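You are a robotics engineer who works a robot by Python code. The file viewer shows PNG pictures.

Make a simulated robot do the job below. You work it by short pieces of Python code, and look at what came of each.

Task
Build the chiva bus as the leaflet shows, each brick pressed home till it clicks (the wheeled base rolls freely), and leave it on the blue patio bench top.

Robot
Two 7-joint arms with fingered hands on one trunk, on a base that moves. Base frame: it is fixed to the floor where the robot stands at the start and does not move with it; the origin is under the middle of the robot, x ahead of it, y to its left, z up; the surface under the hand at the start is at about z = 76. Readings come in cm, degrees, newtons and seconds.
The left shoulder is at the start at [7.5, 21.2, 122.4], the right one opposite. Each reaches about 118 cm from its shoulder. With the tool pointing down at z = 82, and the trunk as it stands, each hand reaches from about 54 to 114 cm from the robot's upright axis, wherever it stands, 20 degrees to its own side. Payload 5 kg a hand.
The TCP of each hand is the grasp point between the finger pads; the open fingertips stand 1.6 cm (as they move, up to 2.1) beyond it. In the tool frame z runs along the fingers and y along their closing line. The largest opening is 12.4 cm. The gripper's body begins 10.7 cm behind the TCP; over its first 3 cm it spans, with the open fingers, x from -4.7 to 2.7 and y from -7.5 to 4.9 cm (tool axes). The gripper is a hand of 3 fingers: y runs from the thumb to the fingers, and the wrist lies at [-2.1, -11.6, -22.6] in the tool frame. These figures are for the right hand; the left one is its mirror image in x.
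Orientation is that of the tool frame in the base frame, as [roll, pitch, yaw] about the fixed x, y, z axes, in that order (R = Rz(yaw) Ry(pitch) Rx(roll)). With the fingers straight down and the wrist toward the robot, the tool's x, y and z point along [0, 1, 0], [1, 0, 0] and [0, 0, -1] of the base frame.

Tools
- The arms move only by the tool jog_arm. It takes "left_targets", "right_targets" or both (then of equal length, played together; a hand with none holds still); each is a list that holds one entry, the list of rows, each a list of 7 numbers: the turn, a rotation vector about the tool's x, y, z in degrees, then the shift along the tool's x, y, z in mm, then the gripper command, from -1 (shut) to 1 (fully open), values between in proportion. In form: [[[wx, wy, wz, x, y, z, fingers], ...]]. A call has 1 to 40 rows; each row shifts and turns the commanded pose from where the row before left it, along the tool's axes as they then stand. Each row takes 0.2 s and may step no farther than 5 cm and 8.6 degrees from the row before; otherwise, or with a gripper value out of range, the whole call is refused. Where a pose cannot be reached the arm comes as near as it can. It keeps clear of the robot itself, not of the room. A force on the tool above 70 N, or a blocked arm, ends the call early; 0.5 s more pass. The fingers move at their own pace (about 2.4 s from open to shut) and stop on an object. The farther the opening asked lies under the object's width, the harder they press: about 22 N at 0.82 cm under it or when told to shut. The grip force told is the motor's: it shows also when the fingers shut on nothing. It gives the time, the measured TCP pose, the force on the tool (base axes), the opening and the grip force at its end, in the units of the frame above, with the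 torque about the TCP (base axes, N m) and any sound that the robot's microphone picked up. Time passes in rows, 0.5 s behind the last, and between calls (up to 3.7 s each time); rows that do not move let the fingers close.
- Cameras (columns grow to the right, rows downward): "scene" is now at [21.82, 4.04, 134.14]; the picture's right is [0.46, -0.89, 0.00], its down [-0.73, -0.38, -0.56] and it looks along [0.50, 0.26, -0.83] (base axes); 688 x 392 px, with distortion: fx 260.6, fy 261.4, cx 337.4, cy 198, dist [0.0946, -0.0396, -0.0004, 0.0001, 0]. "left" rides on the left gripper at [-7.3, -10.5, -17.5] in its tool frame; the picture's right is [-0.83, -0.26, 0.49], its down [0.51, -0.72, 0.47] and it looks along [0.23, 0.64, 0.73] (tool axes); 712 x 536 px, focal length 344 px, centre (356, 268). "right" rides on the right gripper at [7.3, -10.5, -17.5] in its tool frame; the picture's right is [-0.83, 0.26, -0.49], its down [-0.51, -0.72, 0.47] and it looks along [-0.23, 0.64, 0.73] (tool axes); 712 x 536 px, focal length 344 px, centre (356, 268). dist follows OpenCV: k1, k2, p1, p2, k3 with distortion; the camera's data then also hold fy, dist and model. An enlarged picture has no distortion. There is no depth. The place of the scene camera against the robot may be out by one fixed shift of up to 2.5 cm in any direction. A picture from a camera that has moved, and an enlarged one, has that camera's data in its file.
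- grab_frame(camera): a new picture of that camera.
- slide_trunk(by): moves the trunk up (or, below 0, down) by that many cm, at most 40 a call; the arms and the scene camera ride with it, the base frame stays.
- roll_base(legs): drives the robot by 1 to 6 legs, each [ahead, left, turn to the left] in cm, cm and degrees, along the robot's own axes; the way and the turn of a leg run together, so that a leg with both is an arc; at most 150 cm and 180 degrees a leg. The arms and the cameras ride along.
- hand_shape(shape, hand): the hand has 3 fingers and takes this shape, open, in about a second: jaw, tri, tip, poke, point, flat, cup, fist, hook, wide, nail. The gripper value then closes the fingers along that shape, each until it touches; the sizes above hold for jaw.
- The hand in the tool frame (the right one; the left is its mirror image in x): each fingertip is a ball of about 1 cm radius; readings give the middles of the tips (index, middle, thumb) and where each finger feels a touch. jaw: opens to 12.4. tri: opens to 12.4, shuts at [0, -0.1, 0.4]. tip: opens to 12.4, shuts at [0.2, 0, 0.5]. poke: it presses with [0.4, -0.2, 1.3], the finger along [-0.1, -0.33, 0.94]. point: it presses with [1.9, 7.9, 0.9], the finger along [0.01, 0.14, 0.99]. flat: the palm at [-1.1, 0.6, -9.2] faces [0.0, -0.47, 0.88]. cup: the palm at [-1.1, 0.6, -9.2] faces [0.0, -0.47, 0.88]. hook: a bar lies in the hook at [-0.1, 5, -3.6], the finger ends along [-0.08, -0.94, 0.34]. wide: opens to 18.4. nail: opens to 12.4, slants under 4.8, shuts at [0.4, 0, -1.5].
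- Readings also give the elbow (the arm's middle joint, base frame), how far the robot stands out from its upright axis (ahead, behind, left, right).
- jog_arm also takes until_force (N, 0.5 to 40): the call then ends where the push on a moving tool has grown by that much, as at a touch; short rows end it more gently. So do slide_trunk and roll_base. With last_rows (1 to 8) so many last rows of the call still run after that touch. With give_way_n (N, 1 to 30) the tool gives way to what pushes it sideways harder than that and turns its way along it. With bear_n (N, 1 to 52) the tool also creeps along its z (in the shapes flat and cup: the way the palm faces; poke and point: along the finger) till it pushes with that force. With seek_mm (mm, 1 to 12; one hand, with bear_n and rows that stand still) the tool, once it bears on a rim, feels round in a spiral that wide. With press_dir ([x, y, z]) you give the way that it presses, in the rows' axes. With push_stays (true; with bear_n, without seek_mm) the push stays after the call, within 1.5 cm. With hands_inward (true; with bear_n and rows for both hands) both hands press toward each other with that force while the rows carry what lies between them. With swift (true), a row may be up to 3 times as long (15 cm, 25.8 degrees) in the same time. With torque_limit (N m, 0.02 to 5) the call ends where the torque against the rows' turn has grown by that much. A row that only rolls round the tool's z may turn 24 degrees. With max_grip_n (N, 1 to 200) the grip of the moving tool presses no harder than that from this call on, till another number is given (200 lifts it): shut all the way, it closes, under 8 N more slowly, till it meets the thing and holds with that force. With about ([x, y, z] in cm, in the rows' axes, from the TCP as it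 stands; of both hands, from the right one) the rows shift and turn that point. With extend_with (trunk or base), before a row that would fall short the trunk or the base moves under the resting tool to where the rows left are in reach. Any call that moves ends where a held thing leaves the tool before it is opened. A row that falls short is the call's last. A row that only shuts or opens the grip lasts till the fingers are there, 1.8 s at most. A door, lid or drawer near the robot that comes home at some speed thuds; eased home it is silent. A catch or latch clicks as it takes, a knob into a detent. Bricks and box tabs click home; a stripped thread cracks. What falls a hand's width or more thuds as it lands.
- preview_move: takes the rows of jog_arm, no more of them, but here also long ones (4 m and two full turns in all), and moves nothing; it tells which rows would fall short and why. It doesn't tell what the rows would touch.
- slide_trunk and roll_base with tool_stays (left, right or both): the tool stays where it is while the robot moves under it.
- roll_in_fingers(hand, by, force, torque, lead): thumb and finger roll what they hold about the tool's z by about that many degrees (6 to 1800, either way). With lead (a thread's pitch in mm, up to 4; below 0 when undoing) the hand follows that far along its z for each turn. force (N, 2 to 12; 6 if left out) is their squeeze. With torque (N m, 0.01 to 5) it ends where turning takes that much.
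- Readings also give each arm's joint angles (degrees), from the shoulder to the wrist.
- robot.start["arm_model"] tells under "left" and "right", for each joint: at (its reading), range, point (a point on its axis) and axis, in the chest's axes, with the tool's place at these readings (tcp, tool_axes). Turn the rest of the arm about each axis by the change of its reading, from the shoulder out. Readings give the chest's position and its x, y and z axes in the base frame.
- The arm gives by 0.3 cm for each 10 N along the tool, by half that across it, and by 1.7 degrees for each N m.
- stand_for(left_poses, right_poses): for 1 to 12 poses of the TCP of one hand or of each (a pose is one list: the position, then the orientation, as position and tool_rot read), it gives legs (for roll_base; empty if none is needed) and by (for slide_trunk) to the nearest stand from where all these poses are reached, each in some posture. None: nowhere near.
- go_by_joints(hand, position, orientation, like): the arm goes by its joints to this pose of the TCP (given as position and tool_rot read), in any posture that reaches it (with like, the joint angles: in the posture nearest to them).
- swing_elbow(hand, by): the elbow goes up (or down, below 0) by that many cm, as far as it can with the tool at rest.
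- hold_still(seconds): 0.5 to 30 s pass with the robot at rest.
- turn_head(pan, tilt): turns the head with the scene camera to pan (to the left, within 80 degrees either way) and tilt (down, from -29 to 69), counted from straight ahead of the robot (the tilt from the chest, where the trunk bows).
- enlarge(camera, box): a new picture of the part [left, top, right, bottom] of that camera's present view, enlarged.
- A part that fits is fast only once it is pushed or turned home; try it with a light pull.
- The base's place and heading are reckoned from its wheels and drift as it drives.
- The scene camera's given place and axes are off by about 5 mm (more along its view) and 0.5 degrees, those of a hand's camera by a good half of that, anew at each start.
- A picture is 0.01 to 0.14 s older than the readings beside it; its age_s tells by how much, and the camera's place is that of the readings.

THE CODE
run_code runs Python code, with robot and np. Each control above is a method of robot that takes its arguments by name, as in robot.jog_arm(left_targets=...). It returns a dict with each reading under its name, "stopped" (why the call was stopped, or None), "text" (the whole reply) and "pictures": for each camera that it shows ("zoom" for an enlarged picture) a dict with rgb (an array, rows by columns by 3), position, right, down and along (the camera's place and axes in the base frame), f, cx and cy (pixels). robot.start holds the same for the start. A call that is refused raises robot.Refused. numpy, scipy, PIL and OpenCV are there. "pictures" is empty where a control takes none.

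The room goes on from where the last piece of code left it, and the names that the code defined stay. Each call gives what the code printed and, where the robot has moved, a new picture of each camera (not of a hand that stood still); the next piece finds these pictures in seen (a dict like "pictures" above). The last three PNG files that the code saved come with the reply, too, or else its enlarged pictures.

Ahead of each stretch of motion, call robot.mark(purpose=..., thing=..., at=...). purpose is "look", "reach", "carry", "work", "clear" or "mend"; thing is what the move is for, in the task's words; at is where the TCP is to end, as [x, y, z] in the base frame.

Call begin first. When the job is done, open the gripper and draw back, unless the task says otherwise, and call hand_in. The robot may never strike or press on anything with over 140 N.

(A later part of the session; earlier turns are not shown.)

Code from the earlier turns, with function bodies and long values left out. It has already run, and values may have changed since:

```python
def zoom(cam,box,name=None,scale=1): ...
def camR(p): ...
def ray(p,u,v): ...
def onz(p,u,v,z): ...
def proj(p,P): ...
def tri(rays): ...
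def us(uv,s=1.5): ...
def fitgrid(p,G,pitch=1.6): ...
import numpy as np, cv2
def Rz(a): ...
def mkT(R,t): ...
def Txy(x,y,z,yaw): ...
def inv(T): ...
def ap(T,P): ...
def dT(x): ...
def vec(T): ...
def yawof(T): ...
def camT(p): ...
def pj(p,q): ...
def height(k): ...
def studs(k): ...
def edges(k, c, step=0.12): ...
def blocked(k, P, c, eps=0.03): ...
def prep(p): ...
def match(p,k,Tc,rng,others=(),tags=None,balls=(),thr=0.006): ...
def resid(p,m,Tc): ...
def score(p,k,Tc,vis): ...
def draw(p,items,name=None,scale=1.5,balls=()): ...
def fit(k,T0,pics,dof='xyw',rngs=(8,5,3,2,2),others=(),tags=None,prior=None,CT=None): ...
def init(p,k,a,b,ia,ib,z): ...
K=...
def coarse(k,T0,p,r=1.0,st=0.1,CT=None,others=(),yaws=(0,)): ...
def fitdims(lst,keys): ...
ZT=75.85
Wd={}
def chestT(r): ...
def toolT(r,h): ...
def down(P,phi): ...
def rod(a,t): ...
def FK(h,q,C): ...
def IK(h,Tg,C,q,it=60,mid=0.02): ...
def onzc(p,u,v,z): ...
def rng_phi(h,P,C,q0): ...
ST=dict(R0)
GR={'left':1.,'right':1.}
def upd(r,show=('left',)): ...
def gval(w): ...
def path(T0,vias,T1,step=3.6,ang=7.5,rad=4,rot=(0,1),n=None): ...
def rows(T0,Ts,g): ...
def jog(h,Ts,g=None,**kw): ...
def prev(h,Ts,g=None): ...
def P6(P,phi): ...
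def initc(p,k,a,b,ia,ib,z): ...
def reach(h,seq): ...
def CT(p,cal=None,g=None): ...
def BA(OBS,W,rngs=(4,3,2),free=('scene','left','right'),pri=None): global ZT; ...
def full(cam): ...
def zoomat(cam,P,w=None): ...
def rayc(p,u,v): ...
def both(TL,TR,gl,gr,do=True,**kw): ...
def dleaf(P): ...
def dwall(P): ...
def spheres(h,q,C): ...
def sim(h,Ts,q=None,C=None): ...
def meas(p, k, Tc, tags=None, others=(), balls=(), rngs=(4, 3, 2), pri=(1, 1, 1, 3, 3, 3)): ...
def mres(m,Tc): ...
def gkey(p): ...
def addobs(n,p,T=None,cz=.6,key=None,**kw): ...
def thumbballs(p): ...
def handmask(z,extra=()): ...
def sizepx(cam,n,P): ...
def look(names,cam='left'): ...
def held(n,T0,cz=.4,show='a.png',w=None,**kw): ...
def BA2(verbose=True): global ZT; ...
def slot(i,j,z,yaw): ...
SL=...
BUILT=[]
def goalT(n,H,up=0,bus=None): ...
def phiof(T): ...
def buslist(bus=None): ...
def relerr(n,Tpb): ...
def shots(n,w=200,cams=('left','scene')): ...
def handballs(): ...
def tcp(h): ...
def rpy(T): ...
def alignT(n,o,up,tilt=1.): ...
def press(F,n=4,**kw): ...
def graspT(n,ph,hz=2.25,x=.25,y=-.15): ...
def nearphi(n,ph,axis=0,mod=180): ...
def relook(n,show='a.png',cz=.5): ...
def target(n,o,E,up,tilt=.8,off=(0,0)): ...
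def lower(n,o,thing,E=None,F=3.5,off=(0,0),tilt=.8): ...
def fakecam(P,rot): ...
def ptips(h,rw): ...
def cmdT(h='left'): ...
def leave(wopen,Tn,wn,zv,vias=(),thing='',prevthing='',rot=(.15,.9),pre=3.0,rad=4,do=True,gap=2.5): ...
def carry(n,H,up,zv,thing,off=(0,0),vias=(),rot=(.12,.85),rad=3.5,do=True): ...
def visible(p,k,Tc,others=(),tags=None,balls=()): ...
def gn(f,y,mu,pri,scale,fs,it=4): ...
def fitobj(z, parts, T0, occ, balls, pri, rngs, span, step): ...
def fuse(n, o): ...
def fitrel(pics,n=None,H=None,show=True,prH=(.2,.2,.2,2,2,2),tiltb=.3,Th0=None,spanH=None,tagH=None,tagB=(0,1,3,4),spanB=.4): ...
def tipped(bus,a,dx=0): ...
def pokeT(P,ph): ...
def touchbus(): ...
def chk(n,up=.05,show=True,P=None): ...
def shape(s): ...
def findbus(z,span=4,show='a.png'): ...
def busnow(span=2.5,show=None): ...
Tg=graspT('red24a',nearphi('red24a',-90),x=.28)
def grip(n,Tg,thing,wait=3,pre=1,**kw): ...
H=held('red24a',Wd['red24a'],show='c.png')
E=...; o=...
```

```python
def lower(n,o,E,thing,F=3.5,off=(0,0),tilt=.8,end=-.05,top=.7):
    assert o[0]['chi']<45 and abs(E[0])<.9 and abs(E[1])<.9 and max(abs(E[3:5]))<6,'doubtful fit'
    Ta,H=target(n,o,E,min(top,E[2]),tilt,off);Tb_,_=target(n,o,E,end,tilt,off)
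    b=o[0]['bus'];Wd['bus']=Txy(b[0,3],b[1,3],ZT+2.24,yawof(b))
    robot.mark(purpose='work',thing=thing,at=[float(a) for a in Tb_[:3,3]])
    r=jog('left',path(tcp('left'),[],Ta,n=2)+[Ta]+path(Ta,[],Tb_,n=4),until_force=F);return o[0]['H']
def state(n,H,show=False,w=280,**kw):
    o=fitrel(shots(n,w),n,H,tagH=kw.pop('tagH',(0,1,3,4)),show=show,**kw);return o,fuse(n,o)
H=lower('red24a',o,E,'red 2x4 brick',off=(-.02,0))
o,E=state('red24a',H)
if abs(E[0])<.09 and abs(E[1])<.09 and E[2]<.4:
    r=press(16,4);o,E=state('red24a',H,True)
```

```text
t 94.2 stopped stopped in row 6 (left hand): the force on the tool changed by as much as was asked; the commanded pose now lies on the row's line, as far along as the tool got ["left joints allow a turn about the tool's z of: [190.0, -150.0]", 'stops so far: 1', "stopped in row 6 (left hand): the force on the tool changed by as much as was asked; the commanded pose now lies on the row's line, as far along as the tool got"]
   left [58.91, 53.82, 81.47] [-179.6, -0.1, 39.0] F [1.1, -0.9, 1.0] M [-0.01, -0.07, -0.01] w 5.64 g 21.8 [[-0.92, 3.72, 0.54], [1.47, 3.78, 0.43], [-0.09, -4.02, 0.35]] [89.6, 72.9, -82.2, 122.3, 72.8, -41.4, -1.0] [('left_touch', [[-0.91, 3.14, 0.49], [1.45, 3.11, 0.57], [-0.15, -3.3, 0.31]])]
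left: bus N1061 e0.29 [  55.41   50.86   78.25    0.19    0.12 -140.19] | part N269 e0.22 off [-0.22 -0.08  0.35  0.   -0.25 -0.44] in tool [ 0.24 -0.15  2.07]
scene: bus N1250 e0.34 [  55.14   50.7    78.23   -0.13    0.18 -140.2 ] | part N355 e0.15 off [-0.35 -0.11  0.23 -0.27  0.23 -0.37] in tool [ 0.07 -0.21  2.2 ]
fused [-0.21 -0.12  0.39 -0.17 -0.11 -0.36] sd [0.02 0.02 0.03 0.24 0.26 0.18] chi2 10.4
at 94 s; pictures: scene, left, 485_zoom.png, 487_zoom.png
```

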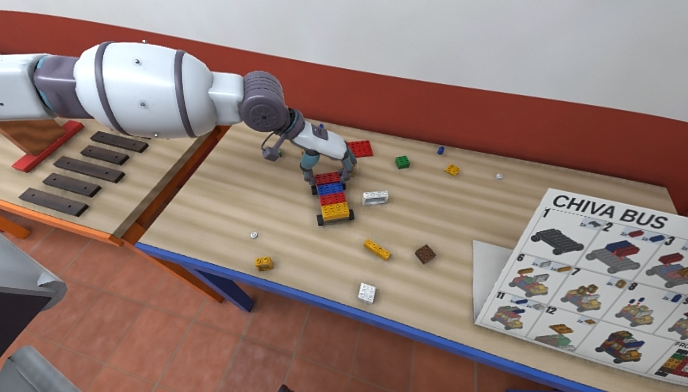

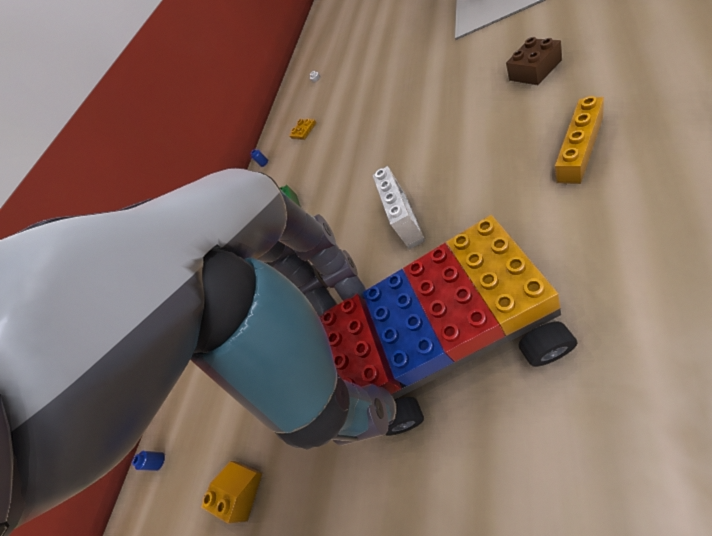

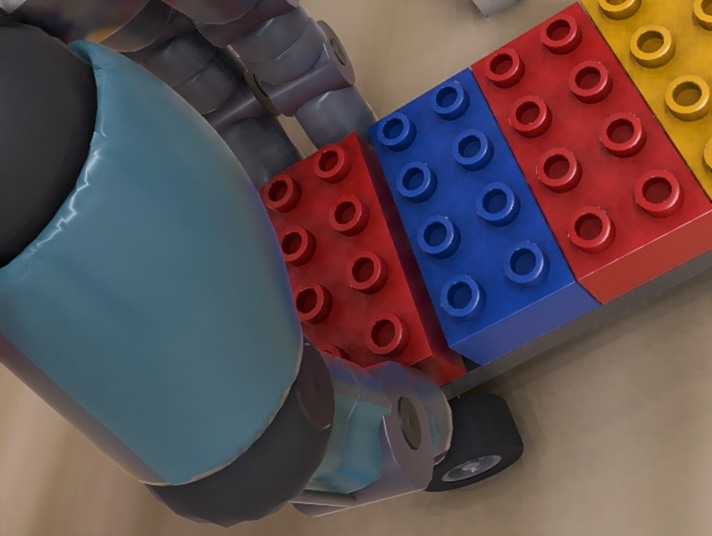

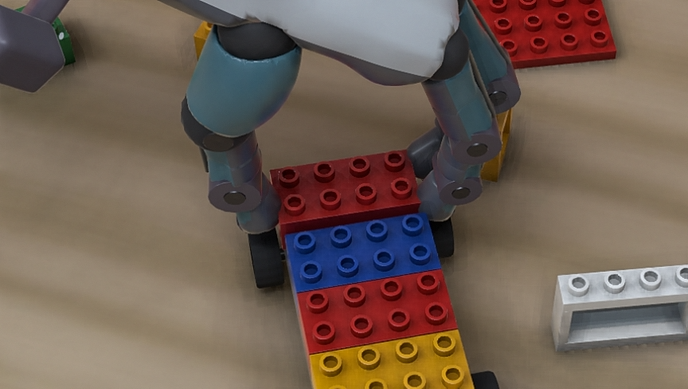

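```python
def nudge(n,o,E,thing,gain=.85,F=3.5,off=(0,0),lift=.18):
    Eg=E.copy();Eg[:2]*=gain;Eg[5]*=gain;b=o[0]['bus'];Wd['bus']=Txy(b[0,3],b[1,3],ZT+2.24,yawof(b))
    T0=tcp('left');Tu=T0.copy();Tu[2,3]+=lift;Ta,_=target(n,o,Eg,E[2]+lift,.6,off);Tb_,_=target(n,o,Eg,-.05,.6,off)
    robot.mark(purpose='work',thing=thing,at=[float(a) for a in Tb_[:3,3]])
    return jog('left',[Tu]+path(Tu,[],Ta,n=2)+[Ta]+path(Ta,[],Tb_,n=4),until_force=F)
nudge('red24a',o,E,'red 2x4 brick')
o,E=state('red24a',H)
if abs(E[0])<.09 and abs(E[1])<.09 and E[2]<.4:
    r=press(16,4);o,E=state('red24a',H,True)
```

```text
t 96.4 stopped stopped in row 7 (left hand): the force on the tool changed by as much as was asked; the commanded pose now lies on the row's line, as far along as the tool got ["left joints allow a turn about the tool's z of: [190.0, -150.0]", 'stops so far: 1', "stopped in row 7 (left hand): the force on the tool changed by as much as was asked; the commanded pose now lies on the row's line, as far along as the tool got"]
   left [58.77, 53.7, 81.63] [-179.5, -0.1, 39.4] F [0.4, -0.4, 0.5] M [0.0, 0.01, -0.02] w 5.64 g 22.0 [[-0.92, 3.72, 0.54], [1.42, 3.78, 0.48], [-0.09, -4.02, 0.35]] [89.3, 72.8, -81.9, 122.5, 71.9, -41.5, 0.2] [('left_touch', [[-0.99, 3.12, 0.54], [1.5, 3.13, 0.57], [-0.16, -3.3, 0.31]])]
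left: bus N1028 e0.29 [  55.2    50.71   78.32    0.19    0.18 -140.26] | part N267 e0.21 off [-0.11 -0.02  0.36 -0.22 -0.42  0.12] in tool [ 0.24 -0.17  2.05]
scene: bus N1257 e0.34 [  55.12   50.68   78.2    -0.05    0.17 -140.26] | part N355 e0.16 off [-0.17 -0.03  0.32  0.01 -0.28 -0.04] in tool [ 0.22 -0.19  2.22]
fused [-0.1  -0.04  0.39 -0.21 -0.37  0.14] sd [0.02 0.02 0.03 0.24 0.26 0.18] chi2 3.9
at 96 s; pictures: scene, 491_zoom.png, 493_zoom.png
```

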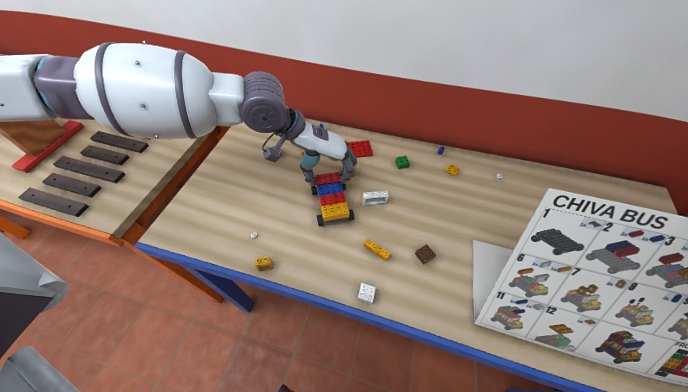

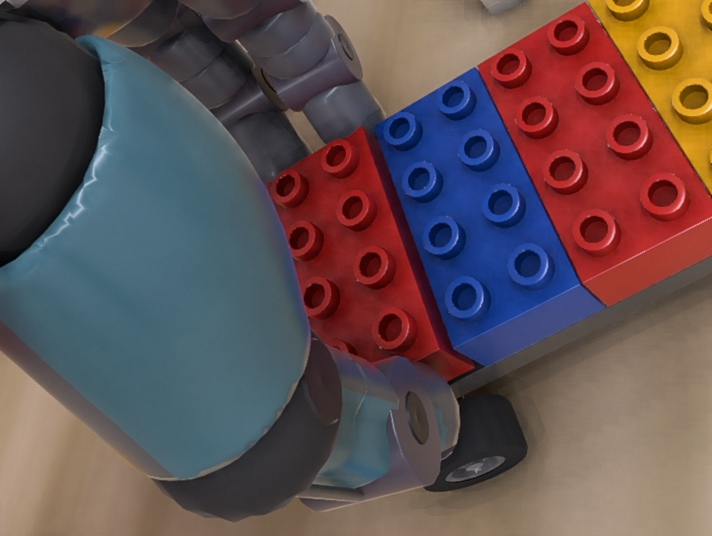

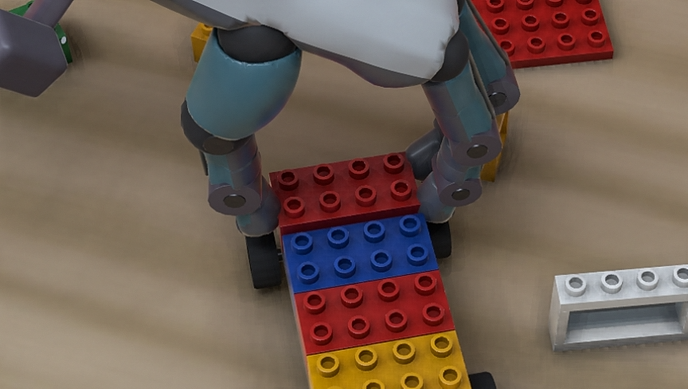

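```python
Wd['bus']=Txy(55.18,50.7,ZT+2.24,-140.26)
r=press(10,4);o,E=state('red24a',H,True)
```

```text
t 97.3 stopped None ["left joints allow a turn about the tool's z of: [190.0, -150.0]", 'stops so far: 1']
   left [58.69, 53.61, 81.4] [-179.7, 0.0, 39.4] F [-0.8, 0.2, 10.7] M [0.02, 0.01, -0.05] w 5.68 g 21.5 [[-0.92, 3.72, 0.54], [1.46, 3.81, 0.43], [-0.1, -4.15, 0.35]] [89.1, 72.8, -81.9, 122.4, 71.7, -41.3, 0.2] [('left_touch', [[-0.92, 3.07, 0.46], [1.52, 2.99, 0.41], [-0.13, -3.3, 0.28]])]
left: bus N1053 e0.27 [  55.19   50.78   78.24    0.26    0.13 -140.34] | part N272 e0.22 off [-0.11 -0.02  0.35 -0.02 -0.24  0.13] in tool [ 0.25 -0.19  2.  ]
scene: bus N1293 e0.31 [  55.1    50.66   78.21   -0.06    0.2  -140.24] | part N369 e0.15 off [-0.23 -0.02  0.23  0.13 -0.04  0.01] in tool [ 0.22 -0.15  2.14]
fused [-0.11 -0.04  0.39  0.01 -0.18  0.12] sd [0.02 0.02 0.03 0.24 0.26 0.18] chi2 3.9
at 97 s; pictures: scene, a.png, b.png
```

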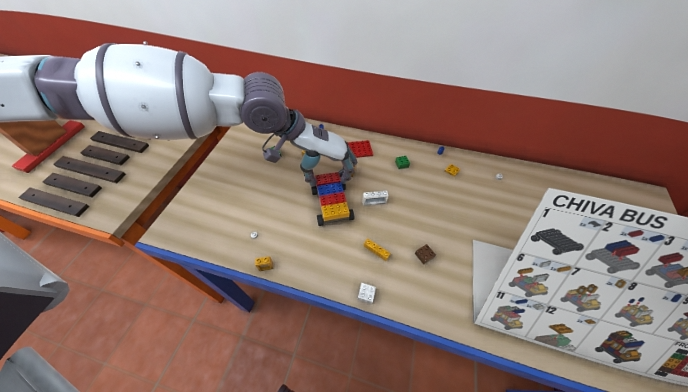

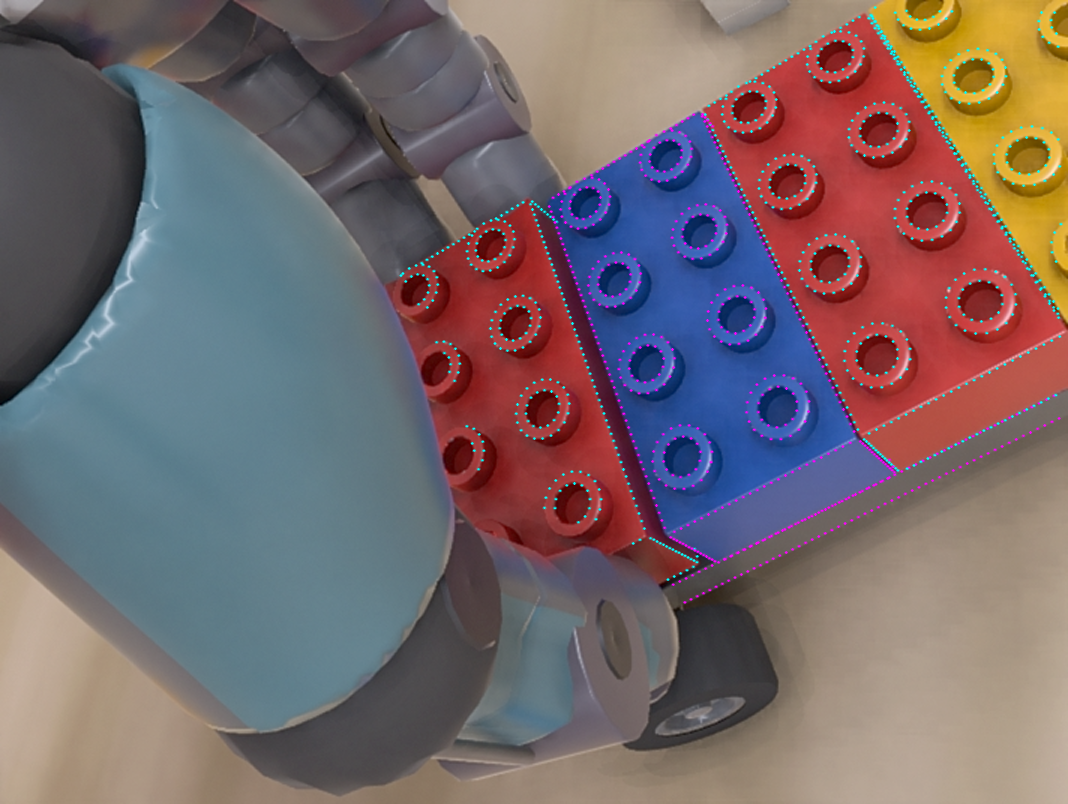

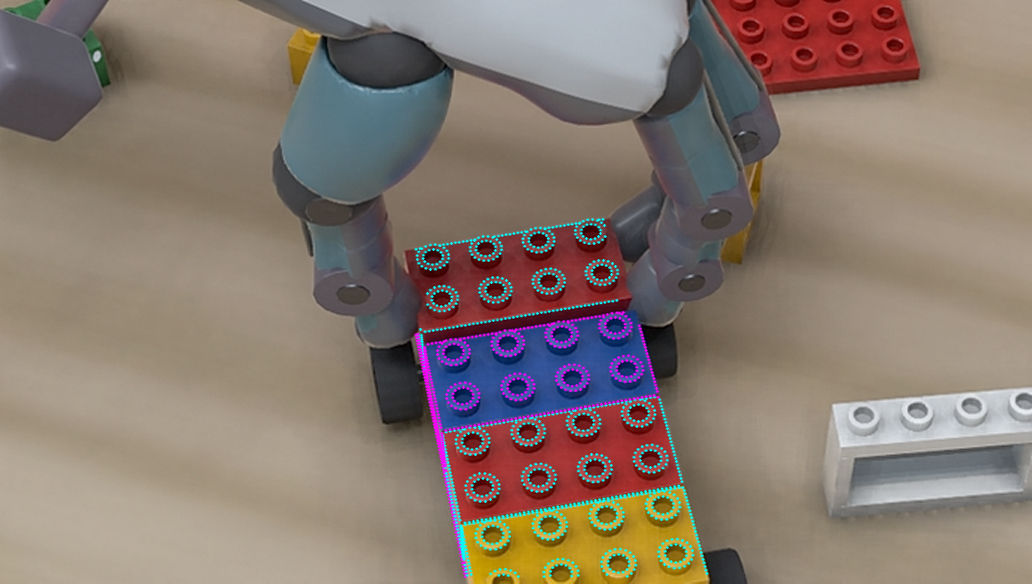

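```python
def nudge(n,o,E,thing,gain=1.,F=3.5,off=(0,0),lift=.15):
    Eg=E.copy();Eg[:2]*=gain;Eg[5]*=gain;b=o[0]['bus'];Wd['bus']=Txy(b[0,3],b[1,3],ZT+2.24,yawof(b))
    un=max(0,ST['left_force'][2])*.045;T0=tcp('left');Tu=T0.copy();Tu[2,3]+=lift+un;Ta,_=target(n,o,Eg,E[2]+lift+un,.6,off);Tb_,_=target(n,o,Eg,-.05+un,.6,off)
    robot.mark(purpose='work',thing=thing,at=[float(a) for a in Tb_[:3,3]])
    return jog('left',[Tu,Tu]+path(Tu,[],Ta,n=2)+[Ta]+path(Ta,[],Tb_,n=4),until_force=F)
un=.45;T0=tcp('left');Tu=T0.copy();Tu[2,3]+=un+.15;Ta,_=target('red24a',o,E,E[2]+.15+un,.5,(.01,0))
r=jog('left',[Tu,Tu]+path(Tu,[],Ta,n=2)+[Ta])
o,E=state('red24a',H)
```

```text
t 98.4 stopped None ["left joints allow a turn about the tool's z of: [190.0, -150.0]", 'stops so far: 1']
   left [58.72, 53.59, 81.58] [-179.5, -0.1, 39.3] F [0.6, 0.0, 0.0] M [-0.03, -0.03, 0.0] w 5.68 g 21.9 [[-0.79, 3.67, 0.53], [1.46, 3.81, 0.43], [-0.1, -4.15, 0.35]] [89.2, 72.8, -81.7, 122.7, 71.8, -41.8, 0.4] [('left_touch', [[-0.81, 3.04, 0.52], [1.56, 3.02, 0.41], [-0.1, -3.31, 0.29]])]
left: bus N1063 e0.28 [  55.16   50.59   78.22    0.26    0.16 -140.19] | part N269 e0.21 off [-0.12 -0.03  0.49 -0.14 -0.49  0.34] in tool [ 0.25 -0.19  2.04]
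scene: bus N1283 e0.33 [  55.03   50.61   78.22   -0.05    0.21 -140.21] | part N358 e0.14 off [-0.2  -0.05  0.42 -0.18 -0.22  0.37] in tool [ 0.23 -0.29  2.11]
fused [-0.11 -0.05  0.51 -0.18 -0.4   0.41] sd [0.02 0.02 0.03 0.24 0.26 0.18] chi2 4.8
at 98 s; pictures: scene, 503_zoom.png, 505_zoom.png
```

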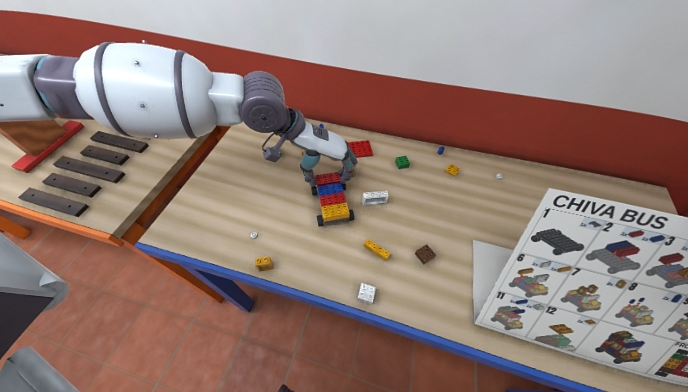

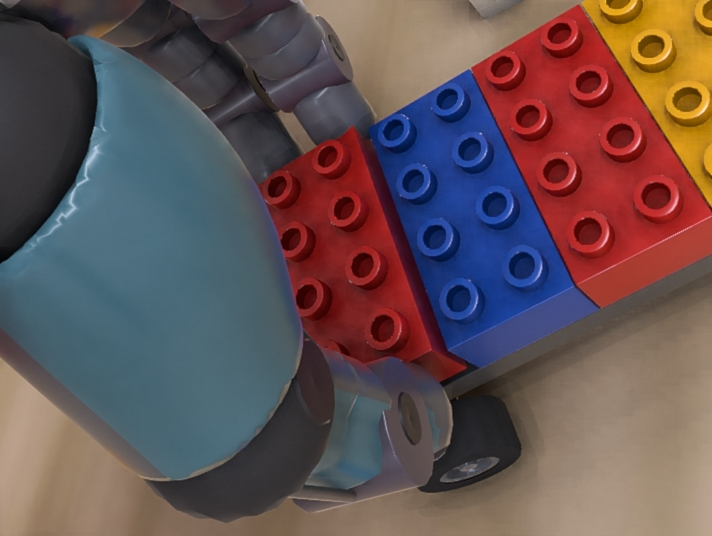

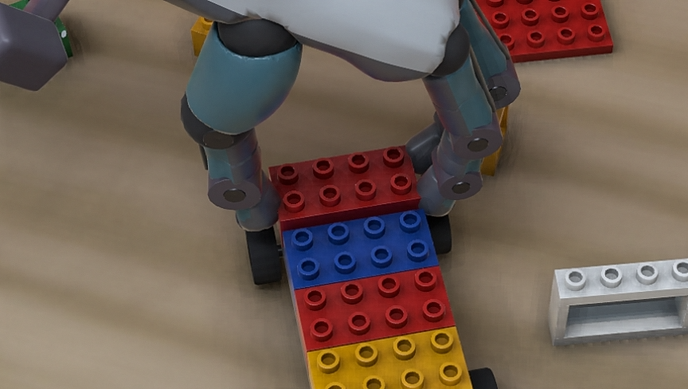

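```python
Wd['bus']=Txy(55.1,50.6,ZT+2.24,-140.2)
Eg=E.copy();Eg[0]=0;Ta,_=target('red24a',o,Eg,.6,.7,(0,.02))
r=jog('left',[Ta,Ta,Ta],max_grip_n=7)
o,E=state('red24a',H)
```

```text
t 99.5 stopped None ["left joints allow a turn about the tool's z of: [190.0, -150.0]", 'stops so far: 1']
   left [58.72, 53.44, 81.89] [-179.7, -0.4, 38.9] F [1.0, -0.4, -0.1] M [0.01, -0.01, 0.0] w 5.72 g 7.8 [[-0.75, 3.81, 0.43], [1.57, 3.73, 0.53], [-0.12, -4.24, 0.45]] [89.3, 72.8, -81.6, 122.8, 71.6, -41.8, 0.0] [('left_touch', [[-0.83, 2.95, 0.46], [1.57, 3.04, 0.54], [-0.07, -3.32, 0.31]])]
left: bus N1096 e0.28 [  55.06   50.75   78.3     0.23    0.05 -140.24] | part N281 e0.23 off [-0.1   0.05  0.54  0.34 -0.25  0.89] in tool [ 0.22 -0.2   2.11]
scene: bus N1290 e0.32 [  55.03   50.61   78.22   -0.07    0.21 -140.19] | part N380 e0.15 off [-0.16  0.01  0.52 -0.02  0.13  1.02] in tool [ 0.16 -0.15  2.2 ]
fused [-0.09  0.01  0.59  0.17 -0.1   0.95] sd [0.02 0.02 0.03 0.24 0.26 0.18] chi2 8.2
at 99 s; pictures: scene, 509_zoom.png, 511_zoom.png
```

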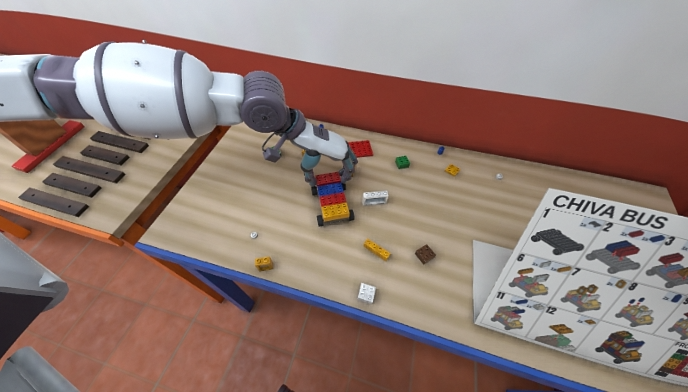

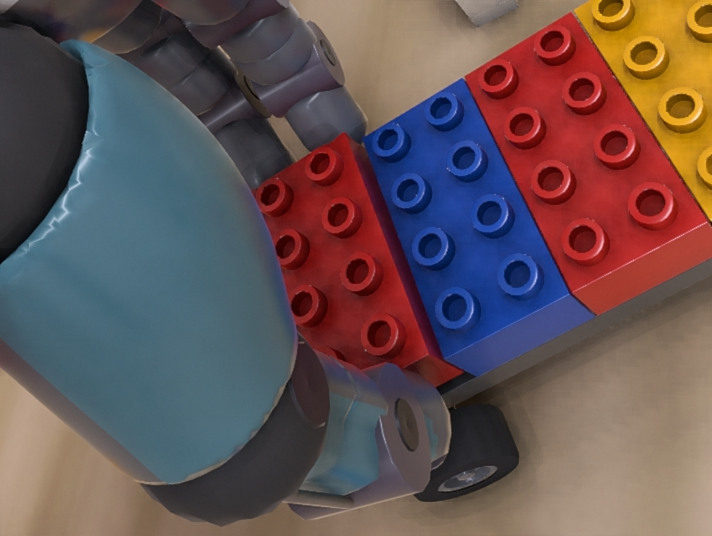

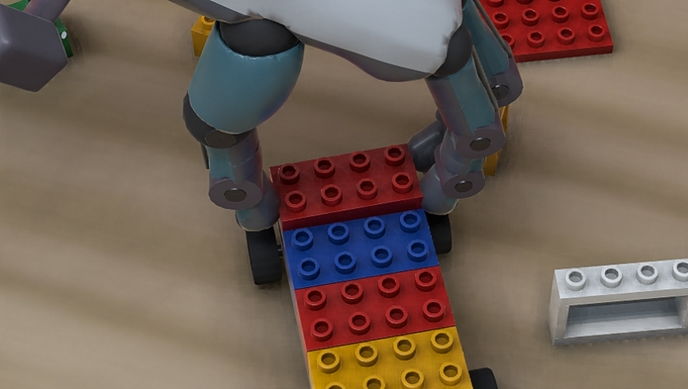

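```python
H=o[0]['H']
H=lower('red24a',o,E,'red 2x4 brick',off=(0,.01),top=.58)
o,E=state('red24a',H,True)
```

```text
t 101.3 stopped stopped in row 7 (left hand): the force on the tool changed by as much as was asked; the commanded pose now lies on the row's line, as far along as the tool got ["left joints allow a turn about the tool's z of: [190.0, -150.0]", 'stops so far: 1', "stopped in row 7 (left hand): the force on the tool changed by as much as was asked; the commanded pose now lies on the row's line, as far along as the tool got"]
   left [58.64, 53.38, 81.64] [-179.7, -0.5, 38.1] F [-0.1, 0.1, 1.5] M [-0.05, 0.0, -0.02] w 5.8 g 6.9 [[-0.76, 3.77, 0.52], [1.6, 3.72, 0.34], [-0.04, -4.21, 0.26]] [89.0, 72.7, -81.6, 122.8, 72.0, -41.6, -1.1] [('left_touch', [[-0.74, 3.02, 0.51], [1.58, 2.97, 0.46], [-0.14, -3.37, 0.27]])]
left: bus N1027 e0.27 [  55.09   50.55   78.2     0.25    0.09 -140.2 ] | part N266 e0.18 off [-0.12 -0.02  0.36  0.2   0.11 -0.67] in tool [ 0.27 -0.25  2.07]
scene: bus N1257 e0.34 [  54.91   50.51   78.22   -0.08    0.18 -140.18] | part N373 e0.14 off [-0.19 -0.05  0.32 -0.03  0.64 -0.64] in tool [ 0.17 -0.35  2.09]
fused [-0.11 -0.05  0.39  0.09  0.28 -0.6 ] sd [0.02 0.02 0.03 0.23 0.26 0.18] chi2 9.4
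at 101 s; pictures: scene, a.png, b.png
```

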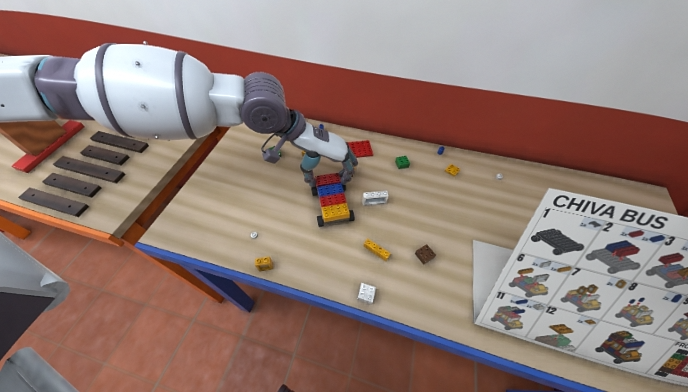

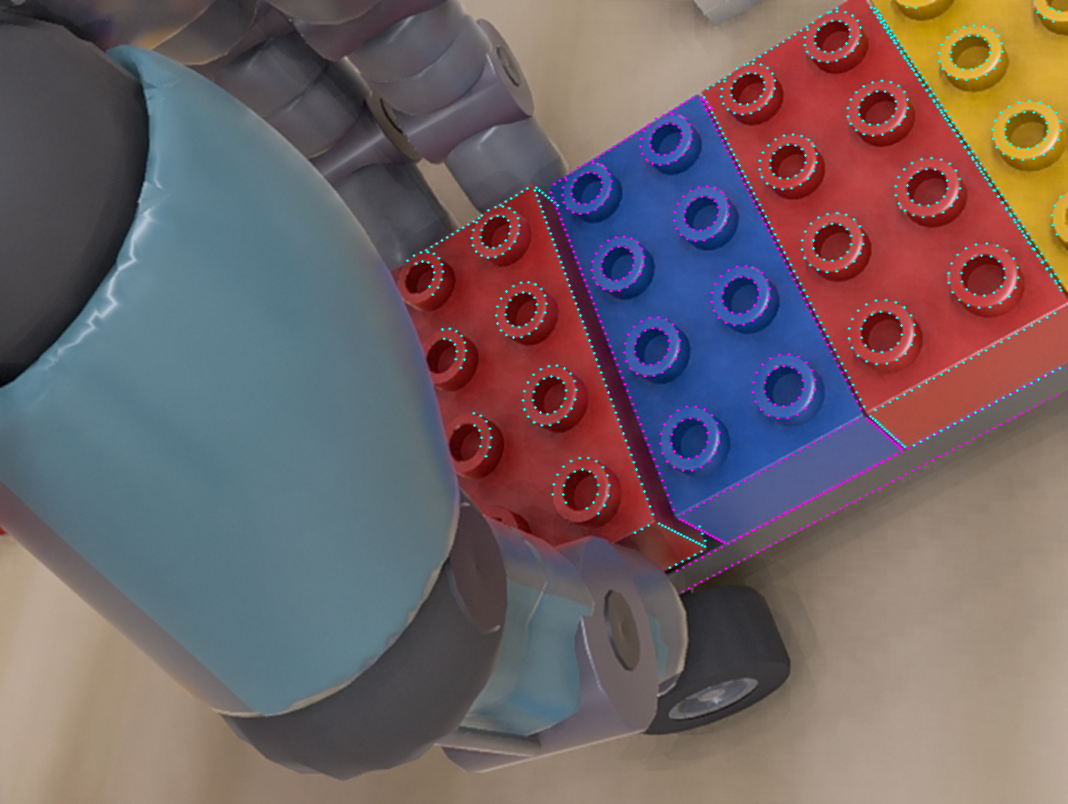

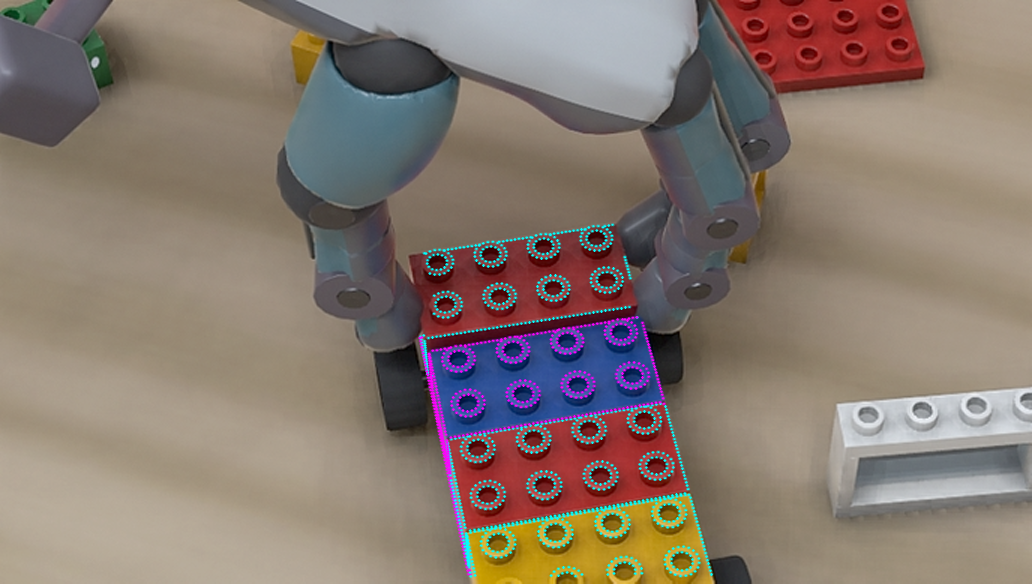

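```python
b=o[0]['bus'];Wd['bus']=Txy(b[0,3],b[1,3],ZT+2.24,yawof(b));Pw=o[0]['part']
T0=tcp('left');T1=T0@Txy(.12,-.1,-.36,0)
robot.mark(purpose='mend',thing='red 2x4 brick',at=list(T1[:3,3]))
r=jog('left',[T0,T0,T1,T1],gval(7.0))
r=jog('left',[tcp('left')]*3,-1,max_grip_n=200)
o=fitrel(shots('red24a',280),'red24a',None,Th0=Pw,tagH=(0,1,3,4),spanH=.3);E=fuse('red24a',o);H=o[0]['H']
```

```text
t 103.2 stopped None ["left joints allow a turn about the tool's z of: [190.0, -150.0]", 'stops so far: 1']
   left [58.6, 53.51, 81.85] [-179.6, -0.6, 38.1] F [-0.7, -0.1, -0.3] M [0.01, -0.01, 0.03] w 6.97 g 0.0 [[-0.81, 4.43, 0.52], [1.62, 4.36, 0.52], [0.02, -4.59, 0.39]] [89.2, 72.9, -81.4, 122.9, 72.5, -41.8, -1.4] []
t 104.5 stopped None ["left joints allow a turn about the tool's z of: [190.0, -150.0]", 'stops so far: 1']
   left [58.61, 53.51, 81.81] [-179.6, -0.6, 38.1] F [-0.1, -0.8, 0.1] M [0.03, 0.0, 0.02] w 5.68 g 22.0 [[-0.94, 3.93, 0.48], [1.55, 3.82, 0.45], [-0.01, -4.02, 0.36]] [89.1, 72.9, -81.4, 122.8, 72.5, -41.8, -1.4] [('left_touch', [[-0.9, 3.26, 0.48], [1.64, 3.13, 0.54], [0.04, -3.19, 0.31]])]
left: bus N1098 e0.27 [  55.07   50.69   78.28    0.21    0.12 -140.16] | part N298 e0.21 off [-0.03  0.03  0.36 -0.33 -3.81 -0.01] in tool [-0.01 -0.08  2.35]
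scene: bus N1267 e0.33 [  54.87   50.46   78.21    0.      0.22 -140.29] | part N376 e0.18 off [-0.17  0.03  0.2  -0.08 -3.66 -0.2 ] in tool [-0.17 -0.01  2.57]
fused [-0.02  0.    0.39 -0.39 -3.78  0.07] sd [0.01 0.02 0.03 0.23 0.25 0.18] chi2 8.8
at 105 s; pictures: scene, a.png, b.png
```

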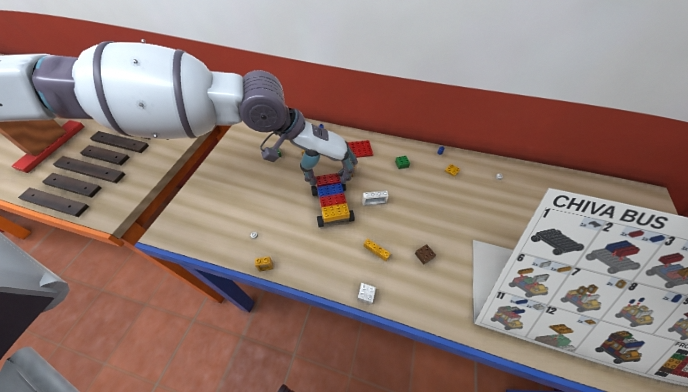

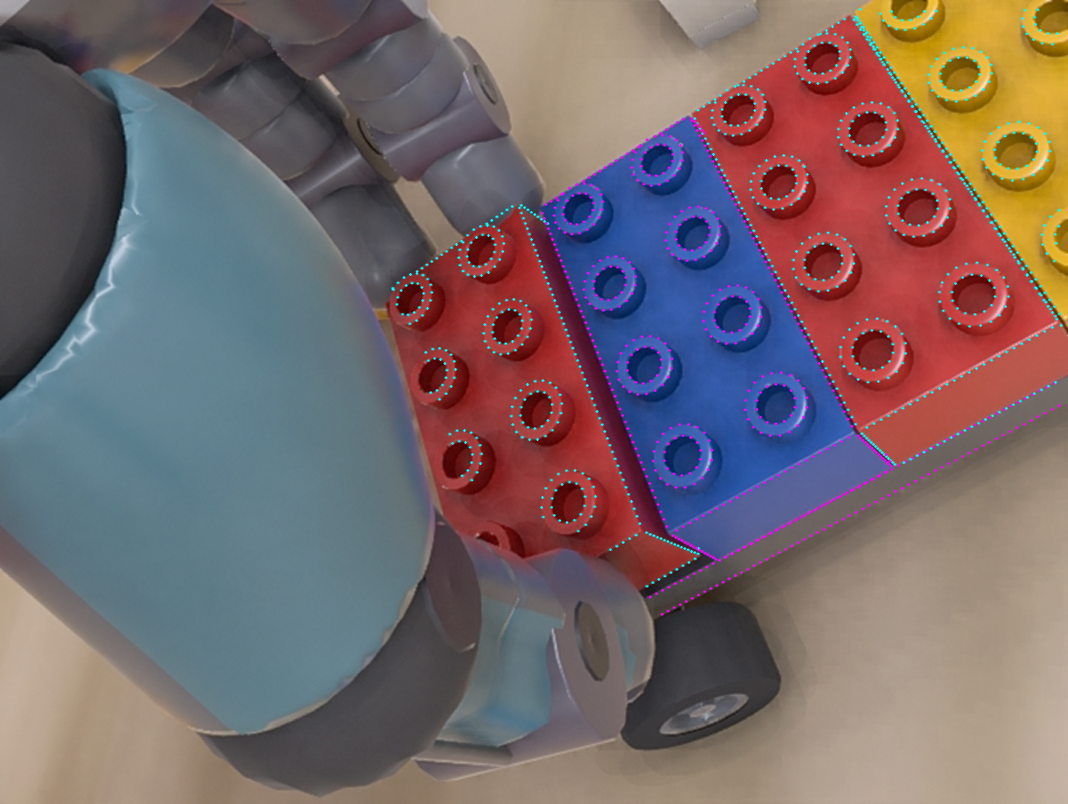

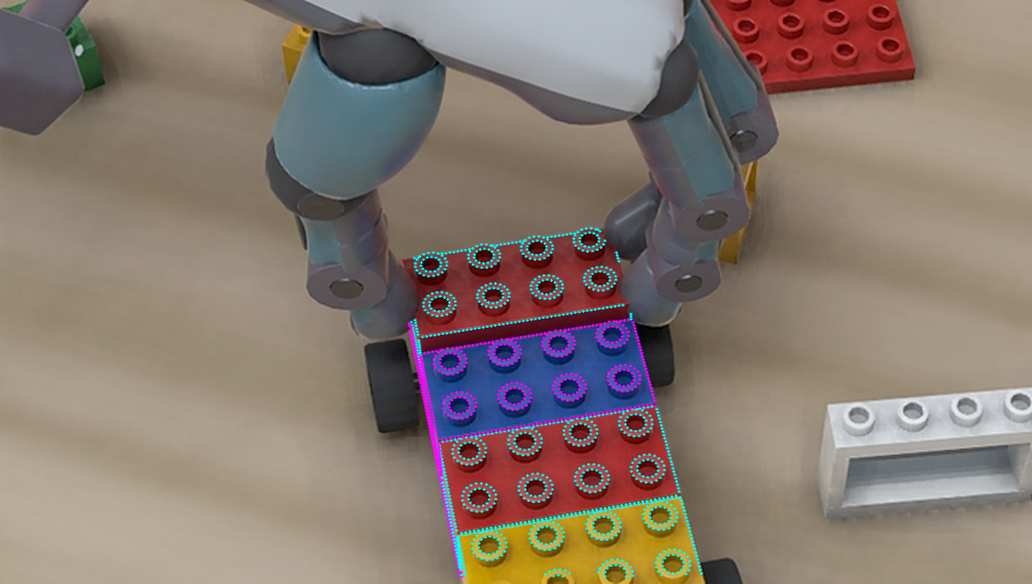

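```python
b=o[0]['bus'];Wd['bus']=Txy(b[0,3],b[1,3],ZT+2.24,yawof(b))
Ta,_=target('red24a',o,E,.36,1.,(0,0))
robot.mark(purpose='work',thing='red 2x4 brick',at=list(Ta[:3,3]-[0,0,.35]))
r=jog('left',path(tcp('left'),[],Ta,n=3))
r=press(12,4);o,E=state('red24a',H,True);print(touchbus())
```

```text
t 105.6 stopped None ["left joints allow a turn about the tool's z of: [190.0, -140.0]", 'stops so far: 1']
   left [58.56, 53.33, 81.83] [-179.8, -4.3, 37.9] F [0.4, 0.1, 0.8] M [0.02, -0.02, 0.0] w 5.67 g 22.2 [[-0.92, 3.87, 0.52], [1.55, 3.82, 0.45], [-0.01, -4.02, 0.36]] [88.4, 73.2, -81.3, 124.9, 65.8, -41.8, 2.0] [('left_touch', [[-0.88, 3.22, 0.48], [1.63, 3.07, 0.53], [-0.02, -3.27, 0.36]])]
t 106.7 stopped None ["left joints allow a turn about the tool's z of: [190.0, -140.0]", 'stops so far: 1']
   left [58.5, 53.53, 81.56] [179.9, -4.4, 37.8] F [-1.7, 1.4, 11.6] M [0.03, 0.0, 0.02] w 5.69 g 21.9 [[-0.92, 3.87, 0.52], [1.55, 3.82, 0.45], [-0.01, -4.02, 0.36]] [88.1, 73.1, -81.2, 124.7, 65.5, -41.6, 2.0] [('left_touch', [[-0.94, 3.17, 0.45], [1.62, 3.11, 0.46], [0.03, -3.2, 0.33]])]
left: bus N1027 e0.26 [  55.     50.52   78.38    0.2     0.17 -140.31] | part N278 e0.18 off [-0.03  0.03  0.26  0.14  0.25 -0.02] in tool [ 0.01 -0.12  2.28]
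scene: bus N1268 e0.32 [  54.88   50.48   78.21   -0.08    0.21 -140.31] | part N362 e0.17 off [-0.06  0.02  0.24  0.26  0.29 -0.04] in tool [-0.11 -0.16  2.45]
fused [-0.03  0.01  0.28  0.17  0.31  0.01] sd [0.02 0.02 0.03 0.24 0.27 0.18] chi2 5.4
[array([-3.47,  3.37,  3.23]), array([-6.03,  3.39,  3.41]), array([-4.64, -2.97,  3.42])]
at 107 s; pictures: scene, left, a.png, b.png
```

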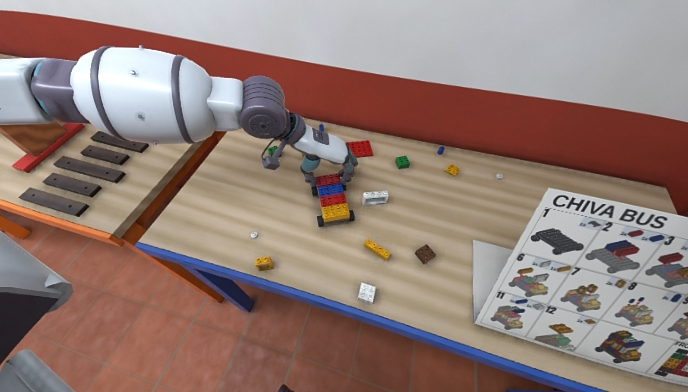

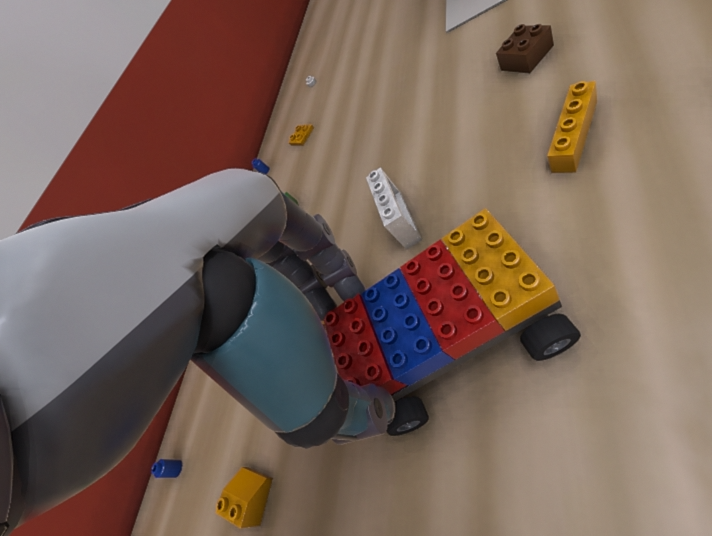

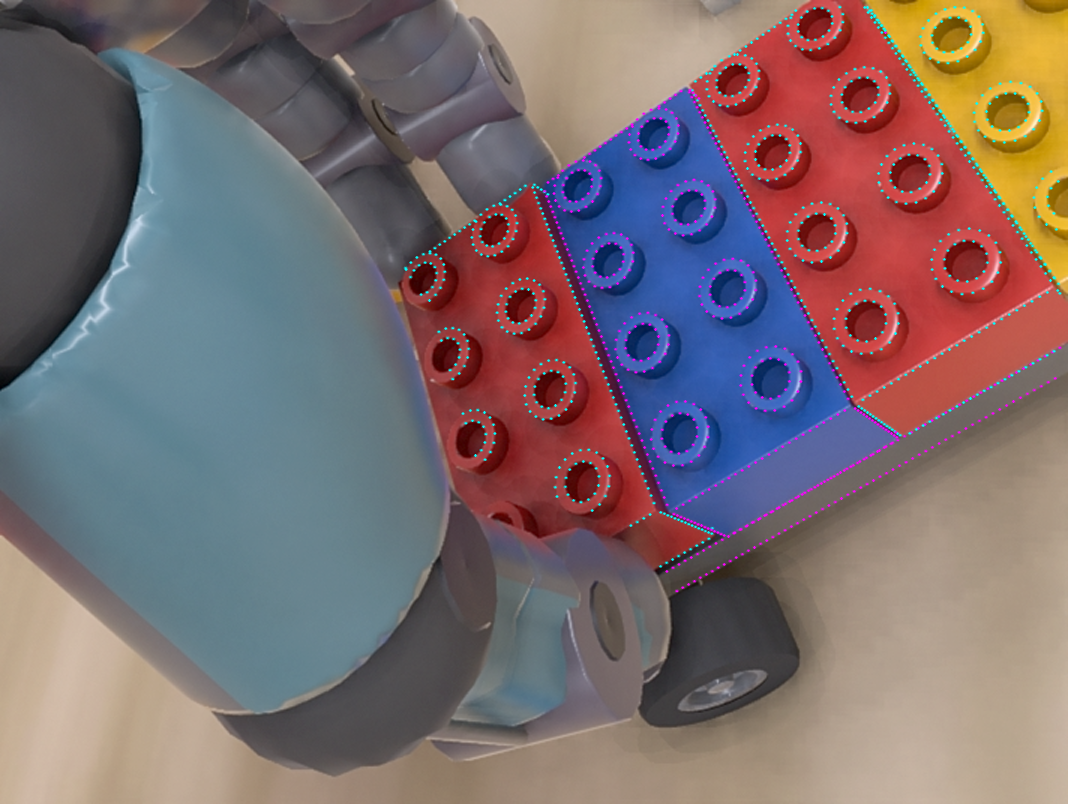

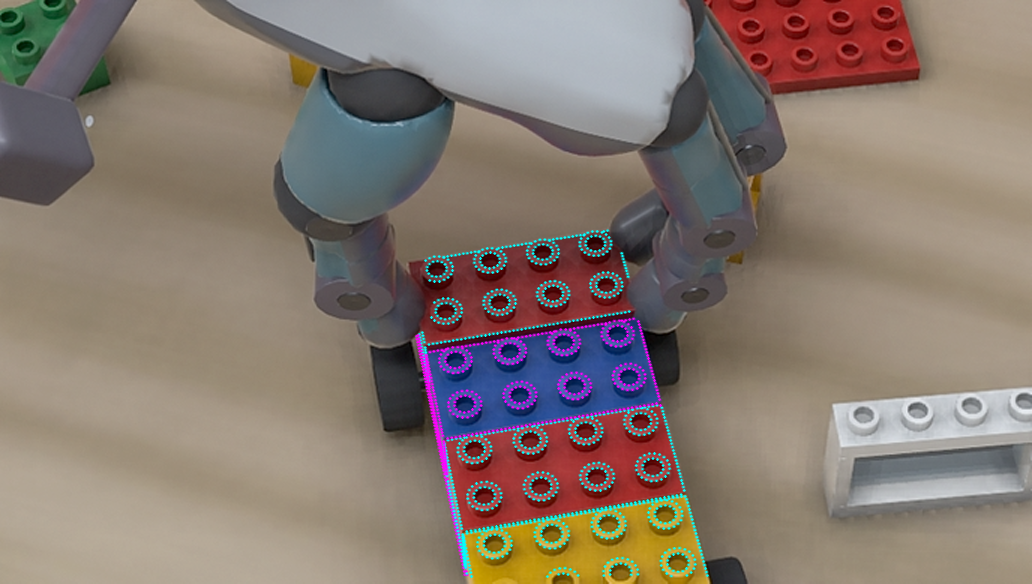

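```python
def press(F,n=5,**kw):
    d=tcp('left')[:3,:3].T@[0,0,-1]
    return upd(robot.jog_arm(left_targets=[[[0,0,0,0,0,0,GR['left']]]*n],bear_n=F,press_dir=[float(a) for a in d],**kw))
H=o[0]['H'];r=press(28,6);o,E=state('red24a',H,True);print(touchbus())
```

```text
t 108.2 stopped None ["left joints allow a turn about the tool's z of: [190.0, -140.0]", 'heard: click', 'stops so far: 1']
   left [58.59, 53.42, 81.15] [179.8, -4.6, 37.9] F [-1.0, 1.0, 26.4] M [0.08, 0.04, 0.08] w 5.76 g 21.8 [[-0.83, 3.79, 0.33], [1.61, 3.74, 0.41], [-0.01, -4.02, 0.36]] [87.5, 72.8, -81.2, 124.4, 64.7, -41.1, 2.2] [('left_touch', [[-0.83, 3.07, 0.37], [1.58, 2.95, 0.44], [0.01, -3.24, 0.31]])]
left: bus N950 e0.24 [  55.01   50.47   78.33    0.17    0.18 -140.41] | part N272 e0.42 off [ 0.1  -0.14  0.15 -0.93 -0.27  0.49] in tool [-0.1  -0.35  1.93]
scene: bus N1221 e0.31 [  54.84   50.46   78.21   -0.13    0.11 -140.3 ] | part N321 e0.20 off [ 0.1  -0.02  0.14 -0.06  0.26  0.04] in tool [-0.25 -0.32  2.06]
fused [ 0.01 -0.03  0.   -0.56  0.09  0.37] sd [0.02 0.02 0.03 0.24 0.27 0.18] chi2 10.6
[array([-3.54,  3.39,  2.83]), array([-5.95,  3.35,  2.96]), array([-4.58, -2.89,  2.94])]
at 108 s; pictures: scene, left, a.png, b.png
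```

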